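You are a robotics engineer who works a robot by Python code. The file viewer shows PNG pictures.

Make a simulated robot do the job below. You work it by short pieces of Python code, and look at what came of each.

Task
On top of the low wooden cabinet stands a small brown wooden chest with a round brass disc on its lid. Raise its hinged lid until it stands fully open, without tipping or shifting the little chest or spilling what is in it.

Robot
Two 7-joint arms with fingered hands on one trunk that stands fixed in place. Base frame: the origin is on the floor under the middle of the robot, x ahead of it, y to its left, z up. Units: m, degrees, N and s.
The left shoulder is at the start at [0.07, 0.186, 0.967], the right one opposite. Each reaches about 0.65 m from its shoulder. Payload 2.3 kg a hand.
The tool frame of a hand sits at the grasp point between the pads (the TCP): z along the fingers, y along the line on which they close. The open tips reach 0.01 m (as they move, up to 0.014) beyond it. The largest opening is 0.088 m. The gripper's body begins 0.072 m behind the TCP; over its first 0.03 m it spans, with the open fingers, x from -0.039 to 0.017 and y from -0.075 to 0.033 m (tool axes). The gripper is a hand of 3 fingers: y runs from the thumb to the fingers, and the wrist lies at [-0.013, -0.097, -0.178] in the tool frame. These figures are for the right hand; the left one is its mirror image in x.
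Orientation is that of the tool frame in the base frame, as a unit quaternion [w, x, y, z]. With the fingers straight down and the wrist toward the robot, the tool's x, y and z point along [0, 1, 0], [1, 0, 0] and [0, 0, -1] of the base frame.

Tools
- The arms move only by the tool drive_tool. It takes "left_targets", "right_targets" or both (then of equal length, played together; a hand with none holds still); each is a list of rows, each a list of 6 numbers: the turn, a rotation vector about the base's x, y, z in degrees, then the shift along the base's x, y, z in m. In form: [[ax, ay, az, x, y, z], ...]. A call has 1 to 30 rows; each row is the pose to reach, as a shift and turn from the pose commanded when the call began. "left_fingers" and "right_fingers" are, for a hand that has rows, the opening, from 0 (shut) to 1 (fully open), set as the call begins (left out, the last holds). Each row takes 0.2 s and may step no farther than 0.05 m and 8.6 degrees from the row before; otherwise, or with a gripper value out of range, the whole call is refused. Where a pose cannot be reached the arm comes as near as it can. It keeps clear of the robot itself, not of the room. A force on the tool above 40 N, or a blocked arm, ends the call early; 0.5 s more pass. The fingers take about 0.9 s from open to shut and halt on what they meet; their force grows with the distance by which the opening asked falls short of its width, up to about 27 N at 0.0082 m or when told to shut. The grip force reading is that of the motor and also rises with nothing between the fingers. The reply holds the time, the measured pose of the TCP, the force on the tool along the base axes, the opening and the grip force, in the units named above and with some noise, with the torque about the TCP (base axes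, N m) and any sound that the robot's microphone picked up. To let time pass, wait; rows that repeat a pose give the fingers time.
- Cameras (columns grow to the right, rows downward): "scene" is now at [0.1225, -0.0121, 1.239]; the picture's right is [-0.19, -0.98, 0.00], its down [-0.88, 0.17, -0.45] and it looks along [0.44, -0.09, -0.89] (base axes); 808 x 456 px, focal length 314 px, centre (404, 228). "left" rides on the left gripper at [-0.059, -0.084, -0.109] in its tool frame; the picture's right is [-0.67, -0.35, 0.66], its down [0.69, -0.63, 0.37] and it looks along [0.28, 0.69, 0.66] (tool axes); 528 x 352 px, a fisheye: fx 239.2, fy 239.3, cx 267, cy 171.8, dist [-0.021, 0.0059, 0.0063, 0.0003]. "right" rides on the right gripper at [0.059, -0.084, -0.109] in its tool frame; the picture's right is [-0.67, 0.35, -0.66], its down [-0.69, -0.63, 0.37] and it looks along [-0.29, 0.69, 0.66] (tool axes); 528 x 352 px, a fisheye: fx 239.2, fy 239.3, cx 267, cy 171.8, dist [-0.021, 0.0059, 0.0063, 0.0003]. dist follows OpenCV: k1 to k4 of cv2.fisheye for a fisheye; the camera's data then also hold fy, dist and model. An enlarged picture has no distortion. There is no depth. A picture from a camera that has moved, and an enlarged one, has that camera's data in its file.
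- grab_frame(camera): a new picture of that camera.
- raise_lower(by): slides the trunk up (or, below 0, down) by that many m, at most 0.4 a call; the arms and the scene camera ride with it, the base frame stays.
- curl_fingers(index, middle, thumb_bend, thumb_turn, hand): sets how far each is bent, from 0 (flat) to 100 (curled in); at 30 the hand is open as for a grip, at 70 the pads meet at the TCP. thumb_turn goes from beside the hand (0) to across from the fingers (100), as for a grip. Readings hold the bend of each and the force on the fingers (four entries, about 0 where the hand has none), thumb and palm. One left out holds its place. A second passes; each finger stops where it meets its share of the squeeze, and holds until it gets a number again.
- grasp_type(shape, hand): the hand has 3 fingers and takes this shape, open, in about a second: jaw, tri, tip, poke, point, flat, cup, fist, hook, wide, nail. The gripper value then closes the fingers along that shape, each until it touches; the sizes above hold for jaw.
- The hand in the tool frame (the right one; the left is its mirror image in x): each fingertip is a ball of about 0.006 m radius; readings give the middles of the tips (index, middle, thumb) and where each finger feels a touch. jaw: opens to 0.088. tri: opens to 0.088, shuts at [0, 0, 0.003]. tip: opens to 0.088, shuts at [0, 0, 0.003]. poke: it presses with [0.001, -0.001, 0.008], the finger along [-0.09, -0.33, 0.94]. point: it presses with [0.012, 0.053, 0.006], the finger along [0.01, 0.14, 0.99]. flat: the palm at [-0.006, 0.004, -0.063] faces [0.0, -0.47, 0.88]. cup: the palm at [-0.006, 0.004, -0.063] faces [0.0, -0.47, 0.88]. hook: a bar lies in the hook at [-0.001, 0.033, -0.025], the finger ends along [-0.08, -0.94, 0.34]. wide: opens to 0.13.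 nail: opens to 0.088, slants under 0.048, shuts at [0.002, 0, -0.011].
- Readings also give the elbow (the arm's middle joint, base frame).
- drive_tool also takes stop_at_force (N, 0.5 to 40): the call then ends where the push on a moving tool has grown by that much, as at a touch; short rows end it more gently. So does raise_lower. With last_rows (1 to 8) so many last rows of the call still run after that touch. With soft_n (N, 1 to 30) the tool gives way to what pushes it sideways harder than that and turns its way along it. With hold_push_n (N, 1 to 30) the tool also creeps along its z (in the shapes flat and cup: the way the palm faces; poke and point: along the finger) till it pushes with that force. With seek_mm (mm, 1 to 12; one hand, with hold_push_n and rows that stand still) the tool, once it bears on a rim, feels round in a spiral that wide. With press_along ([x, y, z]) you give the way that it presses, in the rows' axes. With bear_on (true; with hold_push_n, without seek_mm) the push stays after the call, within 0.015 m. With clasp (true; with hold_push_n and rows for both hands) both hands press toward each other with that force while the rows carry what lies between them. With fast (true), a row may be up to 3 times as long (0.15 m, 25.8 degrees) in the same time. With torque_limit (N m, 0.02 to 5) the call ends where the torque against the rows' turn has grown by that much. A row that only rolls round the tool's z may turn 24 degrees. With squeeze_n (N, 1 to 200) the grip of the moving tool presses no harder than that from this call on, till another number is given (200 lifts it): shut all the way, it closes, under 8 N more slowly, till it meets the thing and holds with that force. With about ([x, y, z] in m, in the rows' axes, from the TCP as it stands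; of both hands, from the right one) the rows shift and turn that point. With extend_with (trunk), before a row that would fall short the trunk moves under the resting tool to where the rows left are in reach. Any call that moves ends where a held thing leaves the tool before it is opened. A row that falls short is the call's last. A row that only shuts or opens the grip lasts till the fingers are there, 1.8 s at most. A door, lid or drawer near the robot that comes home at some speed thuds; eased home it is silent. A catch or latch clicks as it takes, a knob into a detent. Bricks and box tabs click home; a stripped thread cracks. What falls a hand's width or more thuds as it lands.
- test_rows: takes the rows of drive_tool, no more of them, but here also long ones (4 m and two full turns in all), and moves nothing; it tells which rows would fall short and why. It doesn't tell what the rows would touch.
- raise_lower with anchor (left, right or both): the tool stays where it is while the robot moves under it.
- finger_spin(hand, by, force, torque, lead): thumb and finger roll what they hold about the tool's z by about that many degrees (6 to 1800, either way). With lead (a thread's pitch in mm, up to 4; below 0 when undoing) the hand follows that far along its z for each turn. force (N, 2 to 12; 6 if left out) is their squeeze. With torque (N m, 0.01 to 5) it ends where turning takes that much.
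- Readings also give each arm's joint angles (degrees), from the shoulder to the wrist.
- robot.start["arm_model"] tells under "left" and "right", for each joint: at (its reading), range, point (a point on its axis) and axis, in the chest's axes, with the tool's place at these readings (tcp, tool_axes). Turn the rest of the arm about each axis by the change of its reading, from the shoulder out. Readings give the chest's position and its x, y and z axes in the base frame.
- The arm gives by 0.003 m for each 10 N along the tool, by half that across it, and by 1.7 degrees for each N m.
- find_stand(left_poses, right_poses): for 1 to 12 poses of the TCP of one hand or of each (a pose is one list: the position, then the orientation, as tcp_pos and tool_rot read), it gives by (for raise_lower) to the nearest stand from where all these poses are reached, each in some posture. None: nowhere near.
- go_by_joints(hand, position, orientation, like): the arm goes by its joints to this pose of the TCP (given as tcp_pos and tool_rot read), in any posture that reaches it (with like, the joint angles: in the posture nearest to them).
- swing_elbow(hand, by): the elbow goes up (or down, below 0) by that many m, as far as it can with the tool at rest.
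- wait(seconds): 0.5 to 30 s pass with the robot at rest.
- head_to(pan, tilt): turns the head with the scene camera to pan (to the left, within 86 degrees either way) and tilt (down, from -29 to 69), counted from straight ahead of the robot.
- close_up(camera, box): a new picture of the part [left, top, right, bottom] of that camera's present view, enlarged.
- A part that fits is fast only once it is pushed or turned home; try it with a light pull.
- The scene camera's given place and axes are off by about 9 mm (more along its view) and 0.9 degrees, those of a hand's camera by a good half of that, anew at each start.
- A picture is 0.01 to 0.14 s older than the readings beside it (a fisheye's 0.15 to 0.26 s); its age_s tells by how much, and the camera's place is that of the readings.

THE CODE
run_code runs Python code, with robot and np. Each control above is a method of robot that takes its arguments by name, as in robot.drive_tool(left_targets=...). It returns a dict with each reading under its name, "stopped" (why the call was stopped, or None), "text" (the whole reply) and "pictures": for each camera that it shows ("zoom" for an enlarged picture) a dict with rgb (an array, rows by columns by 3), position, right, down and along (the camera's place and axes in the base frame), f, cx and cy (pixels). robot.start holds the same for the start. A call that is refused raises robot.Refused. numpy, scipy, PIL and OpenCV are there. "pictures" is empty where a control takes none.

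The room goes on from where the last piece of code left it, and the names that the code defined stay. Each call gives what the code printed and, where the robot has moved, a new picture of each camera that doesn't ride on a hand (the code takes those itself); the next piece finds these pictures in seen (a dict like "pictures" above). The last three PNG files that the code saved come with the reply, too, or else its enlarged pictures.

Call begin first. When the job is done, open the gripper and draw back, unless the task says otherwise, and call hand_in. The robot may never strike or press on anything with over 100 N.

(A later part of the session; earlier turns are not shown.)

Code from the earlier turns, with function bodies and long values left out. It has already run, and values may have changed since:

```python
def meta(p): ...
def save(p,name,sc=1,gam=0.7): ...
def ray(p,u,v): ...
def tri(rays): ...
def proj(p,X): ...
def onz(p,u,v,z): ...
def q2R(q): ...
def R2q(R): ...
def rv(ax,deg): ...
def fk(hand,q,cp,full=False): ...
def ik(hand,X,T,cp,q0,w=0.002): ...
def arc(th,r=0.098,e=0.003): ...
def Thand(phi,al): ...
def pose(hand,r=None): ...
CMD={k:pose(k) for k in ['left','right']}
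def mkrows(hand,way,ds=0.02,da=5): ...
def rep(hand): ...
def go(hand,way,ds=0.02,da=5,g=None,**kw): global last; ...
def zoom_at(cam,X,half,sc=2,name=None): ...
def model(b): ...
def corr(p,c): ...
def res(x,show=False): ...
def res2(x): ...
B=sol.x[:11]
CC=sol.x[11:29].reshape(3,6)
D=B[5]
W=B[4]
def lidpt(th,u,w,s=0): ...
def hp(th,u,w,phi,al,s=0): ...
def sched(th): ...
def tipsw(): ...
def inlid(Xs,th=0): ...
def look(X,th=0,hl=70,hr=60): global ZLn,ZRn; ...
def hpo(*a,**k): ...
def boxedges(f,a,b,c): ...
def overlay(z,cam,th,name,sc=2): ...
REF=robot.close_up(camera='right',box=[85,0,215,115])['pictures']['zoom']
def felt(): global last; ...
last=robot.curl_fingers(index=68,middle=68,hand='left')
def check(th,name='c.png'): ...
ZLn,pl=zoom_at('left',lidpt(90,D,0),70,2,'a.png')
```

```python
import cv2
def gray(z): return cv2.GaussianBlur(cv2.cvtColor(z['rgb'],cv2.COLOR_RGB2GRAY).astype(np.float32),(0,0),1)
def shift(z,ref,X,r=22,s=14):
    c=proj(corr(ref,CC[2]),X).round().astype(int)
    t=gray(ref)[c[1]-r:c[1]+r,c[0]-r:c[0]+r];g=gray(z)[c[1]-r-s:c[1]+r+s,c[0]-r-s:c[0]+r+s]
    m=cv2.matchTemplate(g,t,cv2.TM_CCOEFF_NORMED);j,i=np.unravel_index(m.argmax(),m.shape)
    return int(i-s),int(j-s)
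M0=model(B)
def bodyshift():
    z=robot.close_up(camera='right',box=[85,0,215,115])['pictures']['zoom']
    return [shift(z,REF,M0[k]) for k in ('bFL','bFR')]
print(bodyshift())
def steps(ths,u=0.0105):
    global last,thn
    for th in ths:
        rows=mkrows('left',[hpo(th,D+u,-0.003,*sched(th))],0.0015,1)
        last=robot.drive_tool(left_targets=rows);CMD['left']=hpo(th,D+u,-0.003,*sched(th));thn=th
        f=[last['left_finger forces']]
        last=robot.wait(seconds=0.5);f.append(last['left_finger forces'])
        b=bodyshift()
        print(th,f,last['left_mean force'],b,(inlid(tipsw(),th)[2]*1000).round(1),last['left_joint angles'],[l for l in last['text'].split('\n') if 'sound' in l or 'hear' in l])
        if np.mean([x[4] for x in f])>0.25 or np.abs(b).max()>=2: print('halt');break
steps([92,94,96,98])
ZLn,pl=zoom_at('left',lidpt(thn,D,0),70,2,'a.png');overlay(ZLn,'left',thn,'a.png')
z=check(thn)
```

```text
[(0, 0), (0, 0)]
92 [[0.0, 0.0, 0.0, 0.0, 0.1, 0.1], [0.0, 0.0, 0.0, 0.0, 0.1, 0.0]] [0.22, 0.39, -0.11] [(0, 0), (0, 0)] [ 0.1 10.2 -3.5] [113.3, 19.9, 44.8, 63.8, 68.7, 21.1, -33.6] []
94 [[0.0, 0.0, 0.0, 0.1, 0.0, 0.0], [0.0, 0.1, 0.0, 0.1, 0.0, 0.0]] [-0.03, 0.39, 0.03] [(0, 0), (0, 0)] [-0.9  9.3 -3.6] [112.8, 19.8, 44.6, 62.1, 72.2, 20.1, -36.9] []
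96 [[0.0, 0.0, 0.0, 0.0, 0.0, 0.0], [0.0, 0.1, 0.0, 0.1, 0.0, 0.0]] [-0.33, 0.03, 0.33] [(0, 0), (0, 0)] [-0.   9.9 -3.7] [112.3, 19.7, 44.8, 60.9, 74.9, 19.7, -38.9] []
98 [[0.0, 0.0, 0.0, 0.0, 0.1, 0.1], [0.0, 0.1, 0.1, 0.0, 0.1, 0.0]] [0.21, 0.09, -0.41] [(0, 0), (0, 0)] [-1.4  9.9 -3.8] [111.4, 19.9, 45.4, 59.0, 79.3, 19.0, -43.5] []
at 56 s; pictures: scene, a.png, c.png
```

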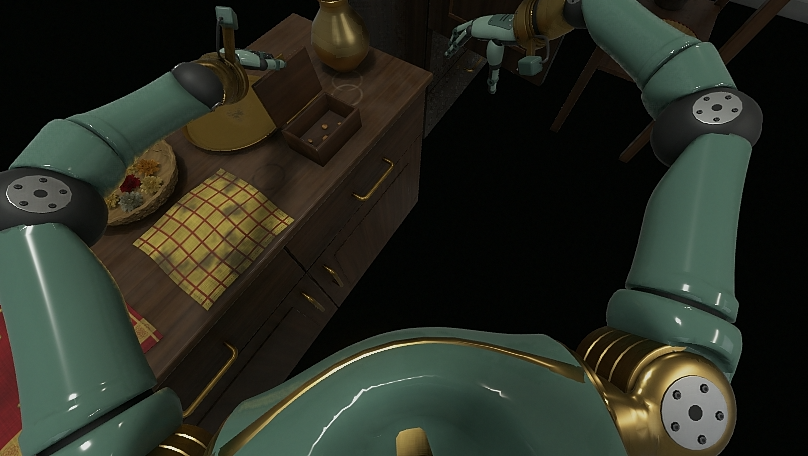

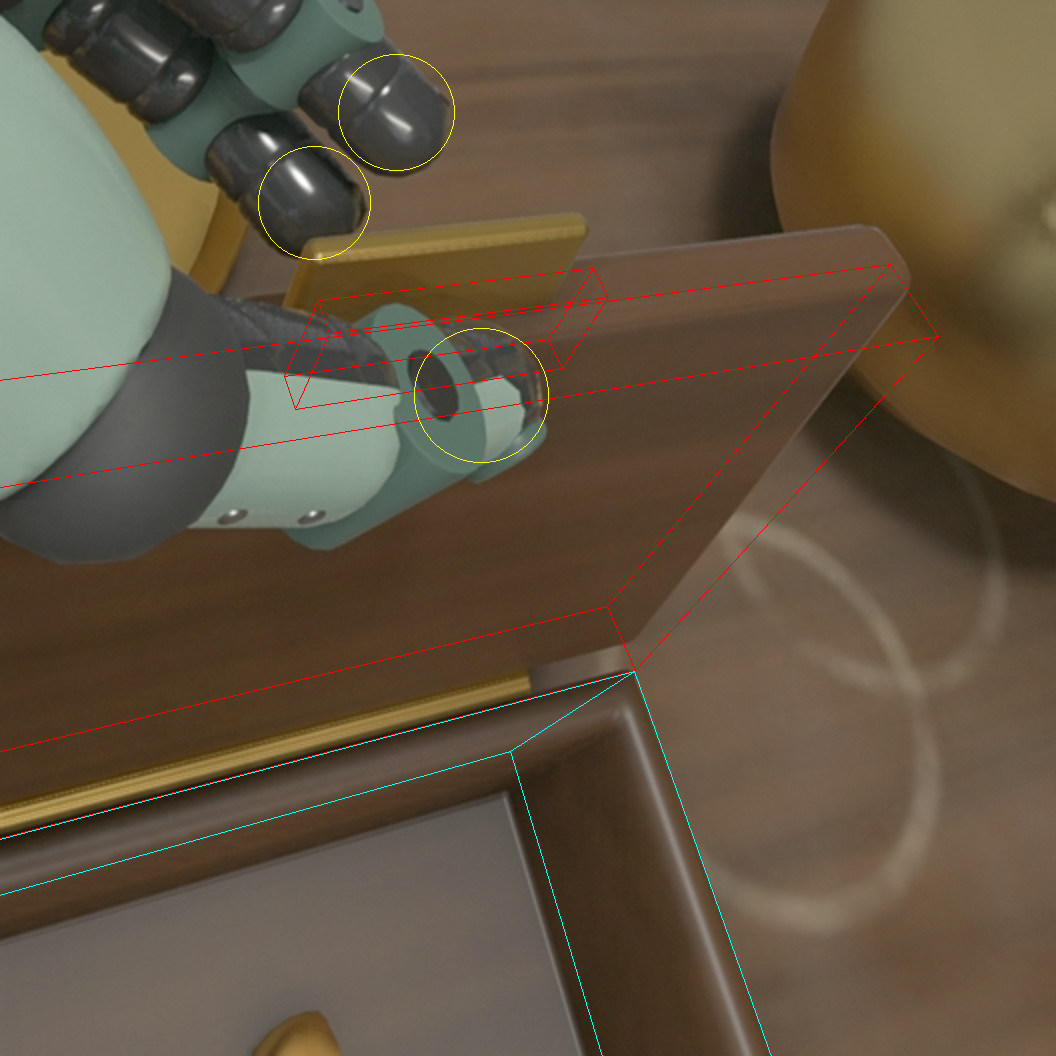

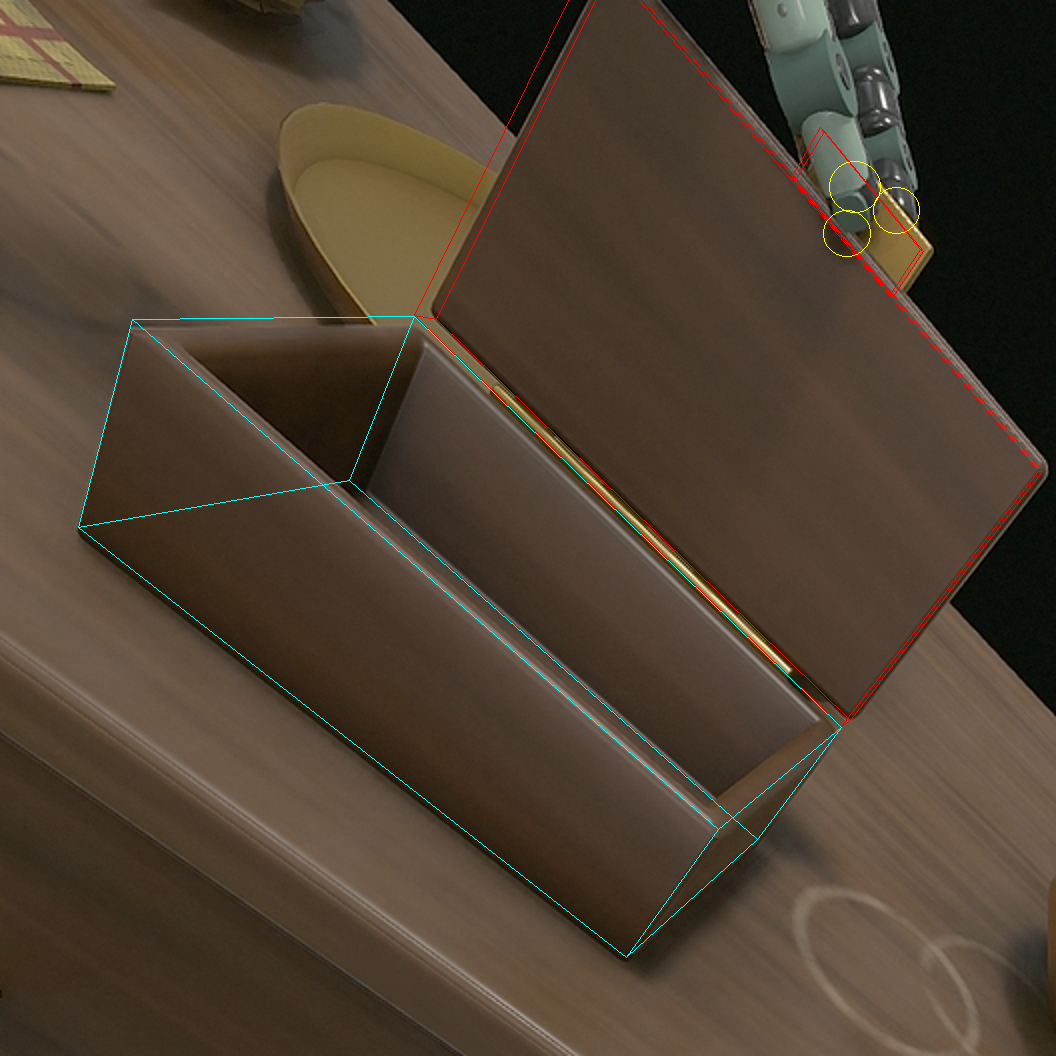

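```python
def lz(): return robot.close_up(camera='left',box=[210,140,370,300])['pictures']['zoom']
def tabpix(z):
    hsv=cv2.cvtColor(z['rgb'],cv2.COLOR_RGB2HSV)
    return hsv
frames=[lz()]
for b in (65,62,59,56,53):
    last=robot.curl_fingers(index=b,middle=b,hand='left')
    ex=[l for l in last['text'].split('\n') if not l.startswith(('left_','right_','chest','trunk','head','time'))]
    last=robot.wait(seconds=0.5)
    frames.append(lz())
    print(b,last['left_finger forces'],(inlid(tipsw(),100)[1]*1000).round(1),bodyshift(),ex)
save(np.vstack([np.hstack([f['rgb'] for f in frames[:3]]),np.hstack([f['rgb'] for f in frames[3:]])]),'a.png')
```

```text
65 [0.1, 0.0, 0.1, 0.0, 0.1, 0.1] [-5.   1.2 26.2] [(0, 0), (0, 0)] []
62 [0.1, 0.1, 0.1, 0.0, 0.1, 0.0] [-5.4  1.2 30.7] [(0, 0), (0, 0)] []
59 [0.1, 0.0, 0.0, 0.1, 0.1, 0.1] [-5.2  1.  33.8] [(0, 0), (0, 0)] []
56 [0.0, 0.0, 0.0, 0.1, 0.0, 0.1] [-6.2  0.6 36. ] [(0, 0), (0, 0)] []
53 [0.0, 0.0, 0.0, 0.0, 0.0, 0.1] [-5.3  0.  40.9] [(0, 0), (0, 0)] []
at 63 s; pictures: scene, a.png
```

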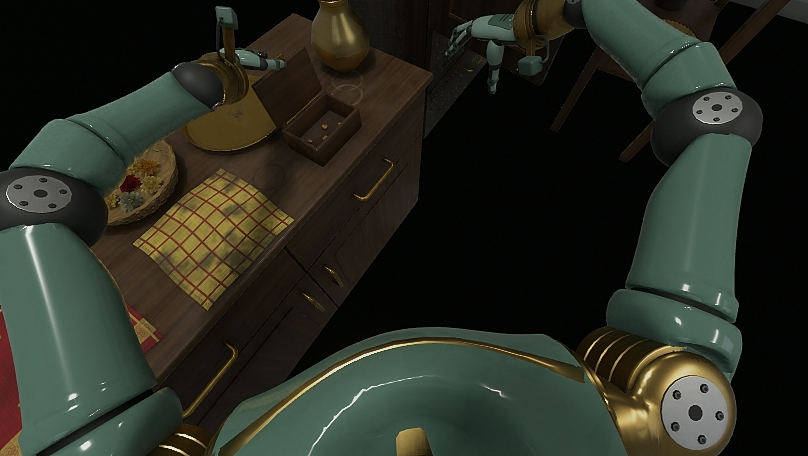

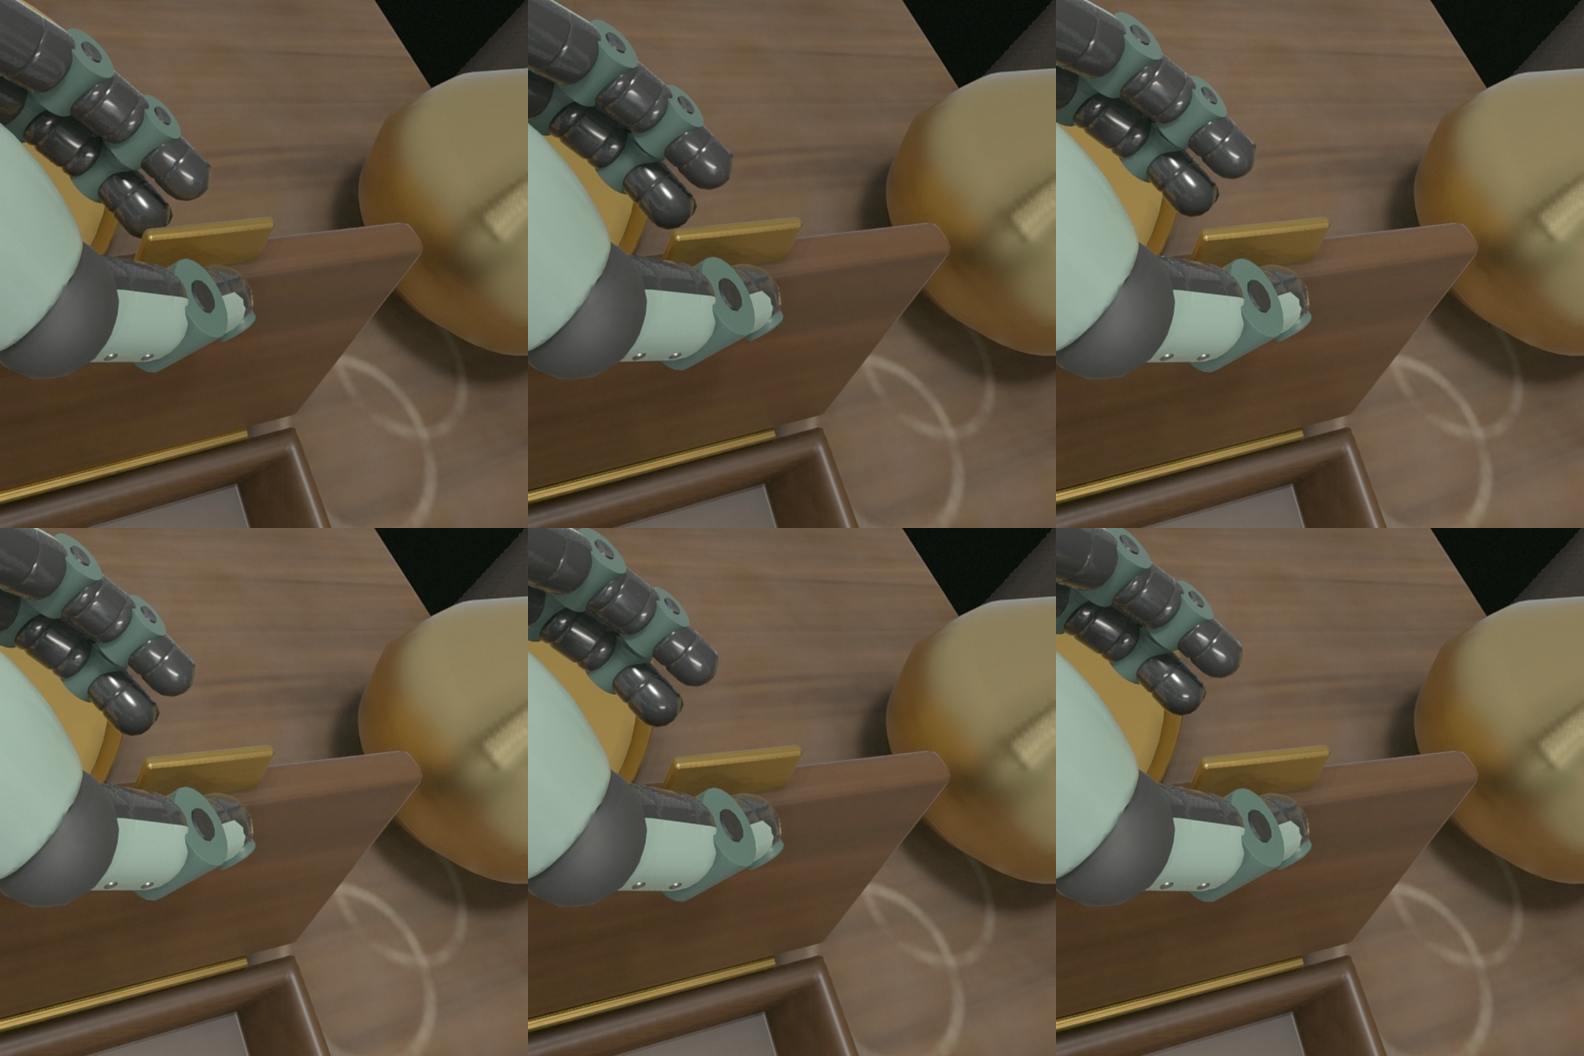

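```python
def sz(): return robot.close_up(camera='scene',box=[250,30,380,170])['pictures']['zoom']
S0=sz();save(S0,'s0.png',2)
def shift2(z,ref,c,r=16,s=14):
    t=gray(ref)[c[1]-r:c[1]+r,c[0]-r:c[0]+r];g=gray(z)[c[1]-r-s:c[1]+r+s,c[0]-r-s:c[0]+r+s]
    m=cv2.matchTemplate(g,t,cv2.TM_CCOEFF_NORMED);j,i=np.unravel_index(m.argmax(),m.shape)
    return int(i-s),int(j-s)
cl=proj(corr(S0,CC[0]),lidpt(102,D+0.002,0.003,-W/2)).round().astype(int);cr=proj(corr(S0,CC[0]),lidpt(102,D+0.002,0.003,W/2)).round().astype(int)
print(cl,cr,S0['rgb'].shape,S0['f'])
def probe(ths):
    global last,thn
    for th in ths:
        tgt=hpo(th,D+0.0112,-0.003,101.3,60.7)
        last=robot.drive_tool(left_targets=mkrows('left',[tgt],0.0008,1));CMD['left']=tgt;thn=th
        f=[last['left_finger forces'][4]]
        for i in range(2):
            last=robot.wait(seconds=0.5);f.append(last['left_finger forces'][4])
        b=bodyshift();s=sz()
        print(th,f,b,'lid',shift2(s,S0,cr),(inlid(tipsw(),102)[2]*1000).round(1),last['left_fingertips'][2])
        if np.mean(f)>0.18 or np.abs(b).max()>=1: print('halt');break
probe([99,100,100.6,101.2,101.8,102.4,103.0])
ZLn,pl=zoom_at('left',lidpt(thn,D,0),60,2,'a.png')
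```

```text
[203 183] [370  51] (456, 808, 3) 1023.6
99 [0.0, 0.0, 0.0] [(0, 0), (0, 0)] lid (0, 0) [ 1.  11.4 -9.6] [0.0001, -0.0229, 0.0039]
100 [0.1, 0.0, 0.1] [(0, 0), (0, 0)] lid (0, 0) [ 0.5 11.3 -7.1] [0.0001, -0.0229, 0.0039]
100.6 [0.1, 0.0, 0.0] [(0, 0), (0, 0)] lid (0, 0) [ 0.6 10.4 -5.5] [0.0001, -0.0229, 0.0039]
101.2 [0.1, 0.1, 0.1] [(0, 0), (0, 0)] lid (0, 0) [ 0.7 10.8 -5. ] [0.0001, -0.0229, 0.0039]
101.8 [0.5, 0.2, 0.2] [(0, 0), (0, 0)] lid (0, 0) [-0.5 12.4 -3.8] [-0.0009, -0.0216, 0.0024]
halt
at 71 s; pictures: scene, s0.png, a.png
```

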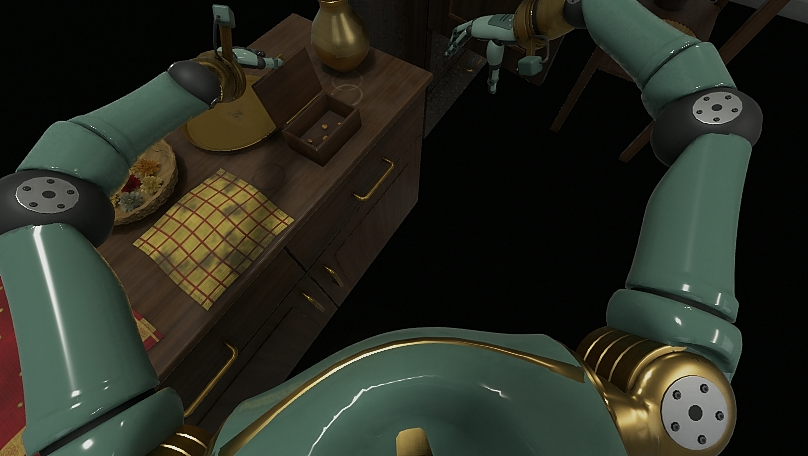

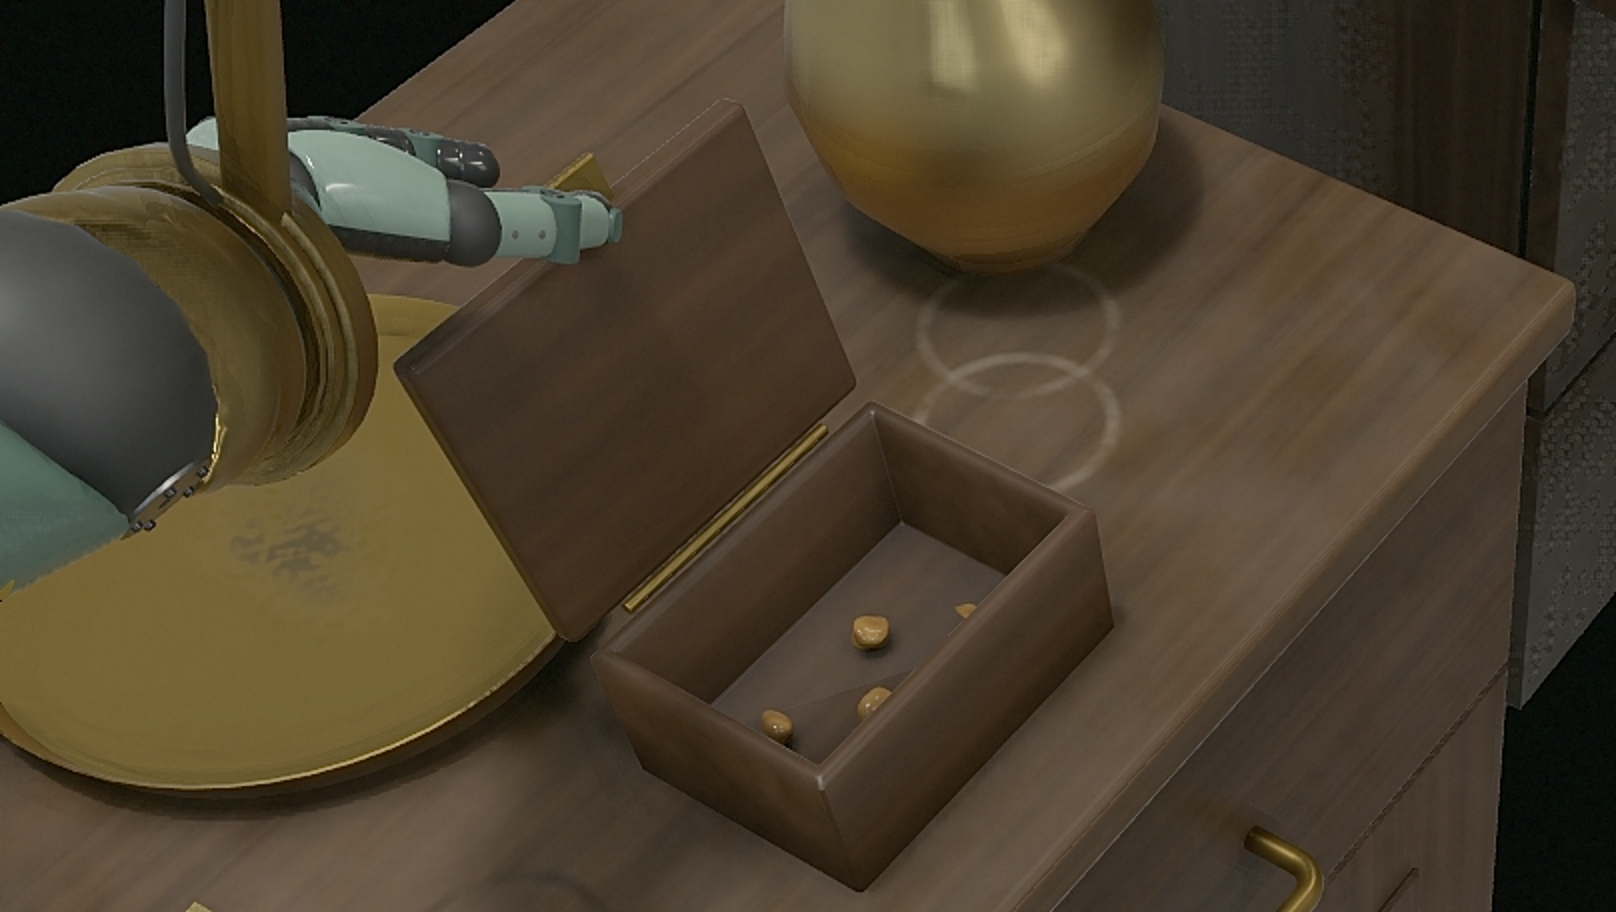

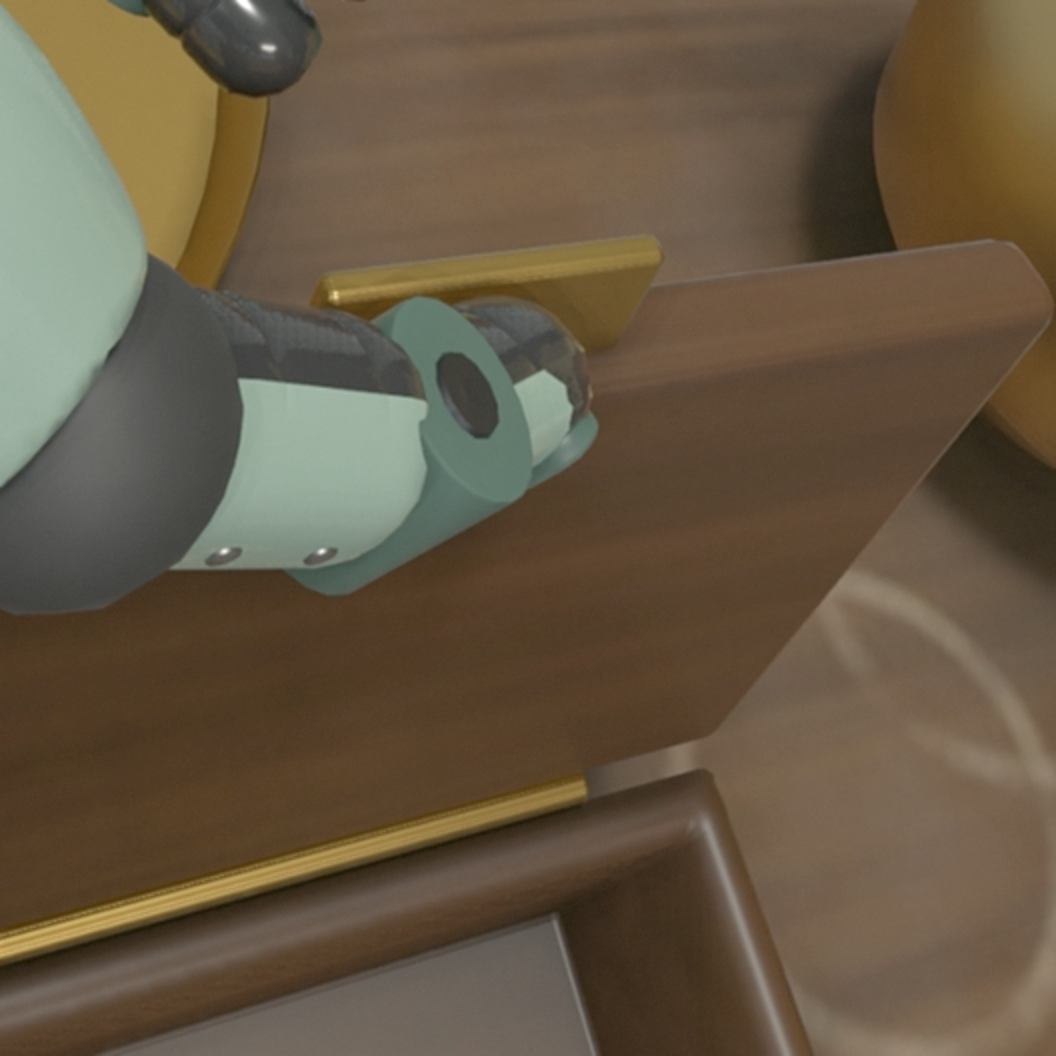

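```python
X1,T1=hpo(97,D+0.013,-0.003,101.3,60.7)
go('left',[(X1,T1),(X1+[-0.004,0,0.02],T1),(X1+[-0.02,0.0,0.05],T1)],0.004,2,stop_at_force=3)
print(bodyshift(),shift2(sz(),S0,cr))
X2=X1+[-0.13,0.07,0.10]
rows=mkrows('left',[(X2,T1)],0.015,3);print(robot.test_rows(left_targets=rows)['text'])
```

```text
stopped None pos [0.6305 0.1195 0.816 ] err [-0.0012 -0.0009 -0.0004] [-0.1 -0.  -0. ] F [-0.9, 0.0, 0.2] ff [0.0, 0.0, 0.0, 0.0, 0.1, 0.0] gap 0.0313 q [121.7, 23.7, 46.3, 68.7, 82.4, 25.0, -45.0] elb [0.2644, 0.2644, 0.9478] chest [0.0054, -0.0018, 0.8477]
["left joints allow a turn about the tool's z of: [90.0, -30.0]"]
[(0, 0), (0, 0)] (0, 0)
every row is in reach
left fingertips at the last pose, as now bent (base frame): [[0.542, 0.204, 0.866], [0.536, 0.207, 0.853], [0.507, 0.173, 0.87]]
at 75 s; pictures: scene, 155_zoom.png, 156_zoom.png
```

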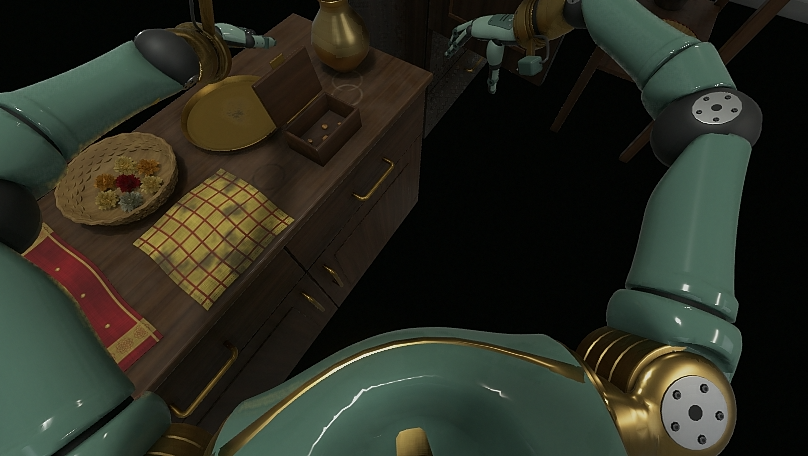

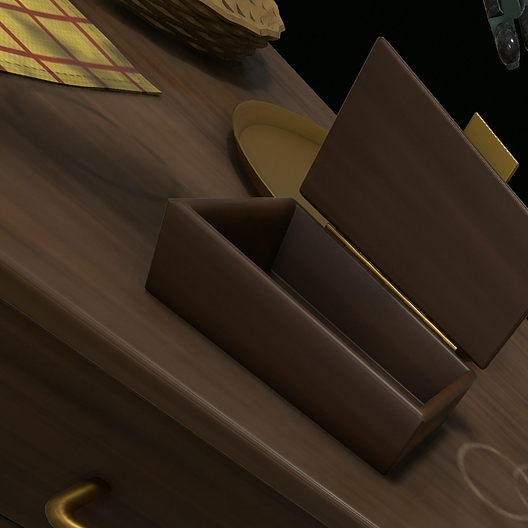

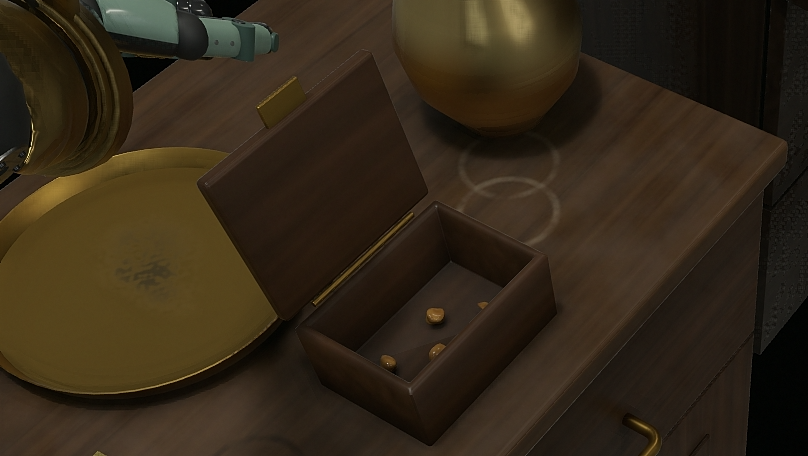

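```python
go('left',[(X2,T1)],0.015,3)
last=robot.grasp_type(shape='jaw',hand='left')
last=robot.wait(seconds=4)
print(last['left_finger_gap'],bodyshift(),shift2(sz(),S0,cr))
save(sz(),'a.png',1.5)
save(np.hstack([robot.grab_frame(camera=c)['pictures'][c]['rgb'] for c in ('left','right')]),'b.png',1.3)
```

```text
stopped None pos [0.5195 0.1897 0.8673] err [-0.0022 -0.0007  0.0009] [-0.1 -0.1 -0.1] F [0.1, 0.1, -0.3] ff [0.0, 0.1, 0.0, 0.1, 0.0, 0.0] gap 0.0313 q [148.9, 52.5, 41.2, 105.3, 77.7, 36.7, -46.4] elb [0.1642, 0.3595, 0.9672] chest [0.0048, -0.0002, 0.848]
["left joints allow a turn about the tool's z of: [140.0, -80.0]"]
0.0808 [(1, 1), (1, 1)] (2, 0)
at 85 s; pictures: scene, a.png, b.png
```

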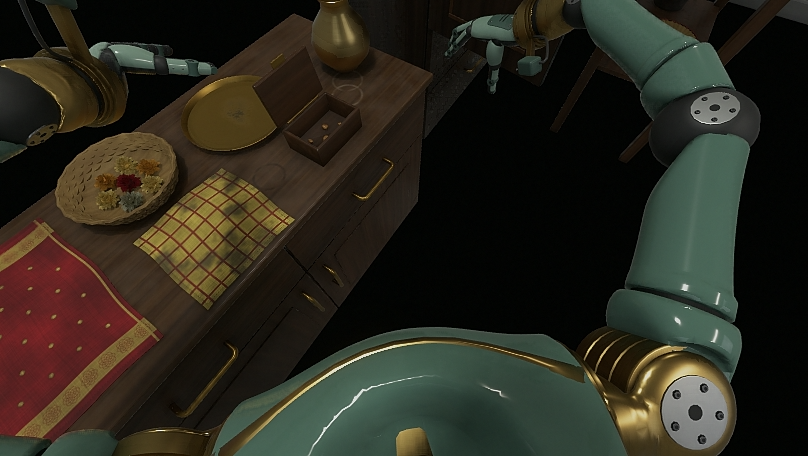

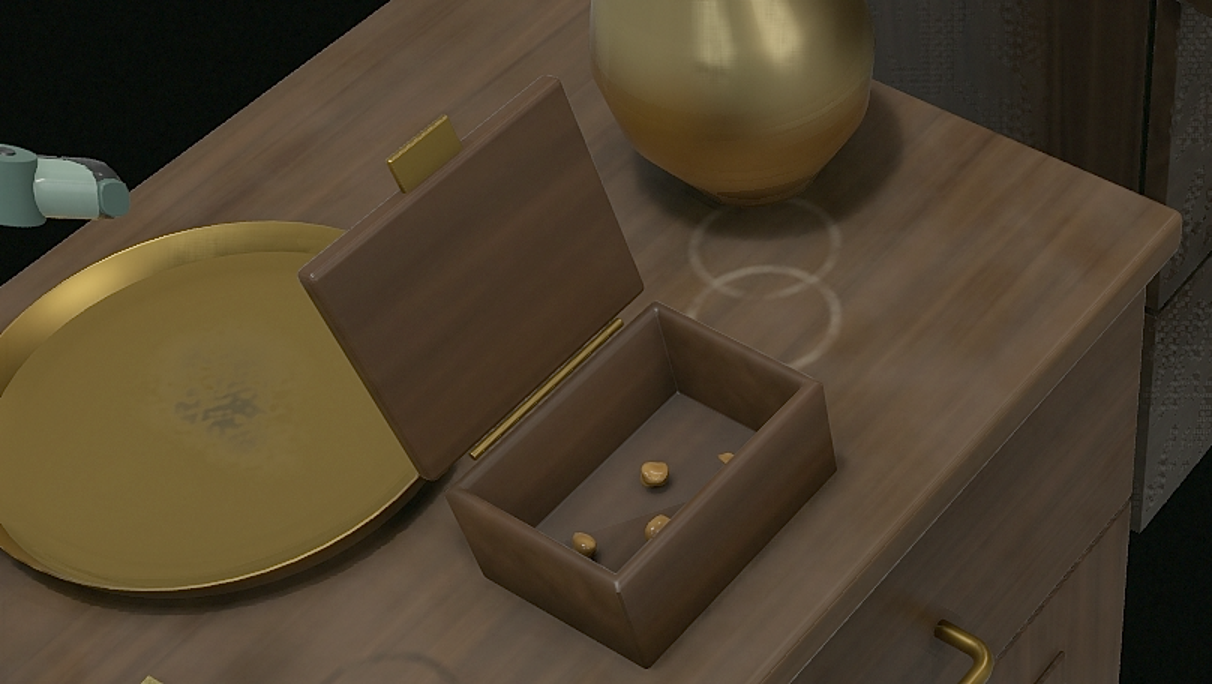

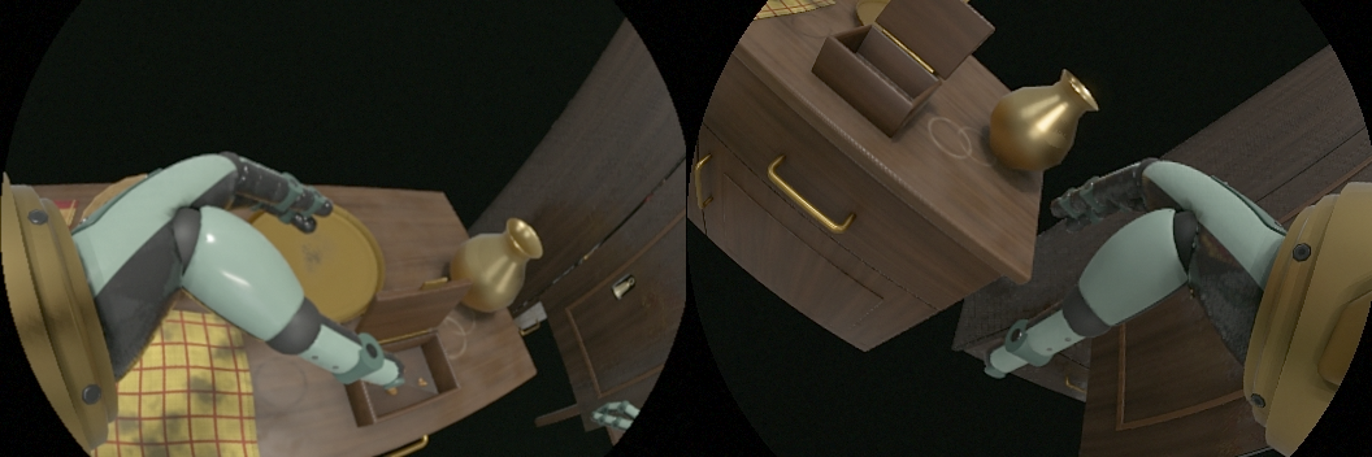

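Request:
hand_in()

```text
Handed in.
```

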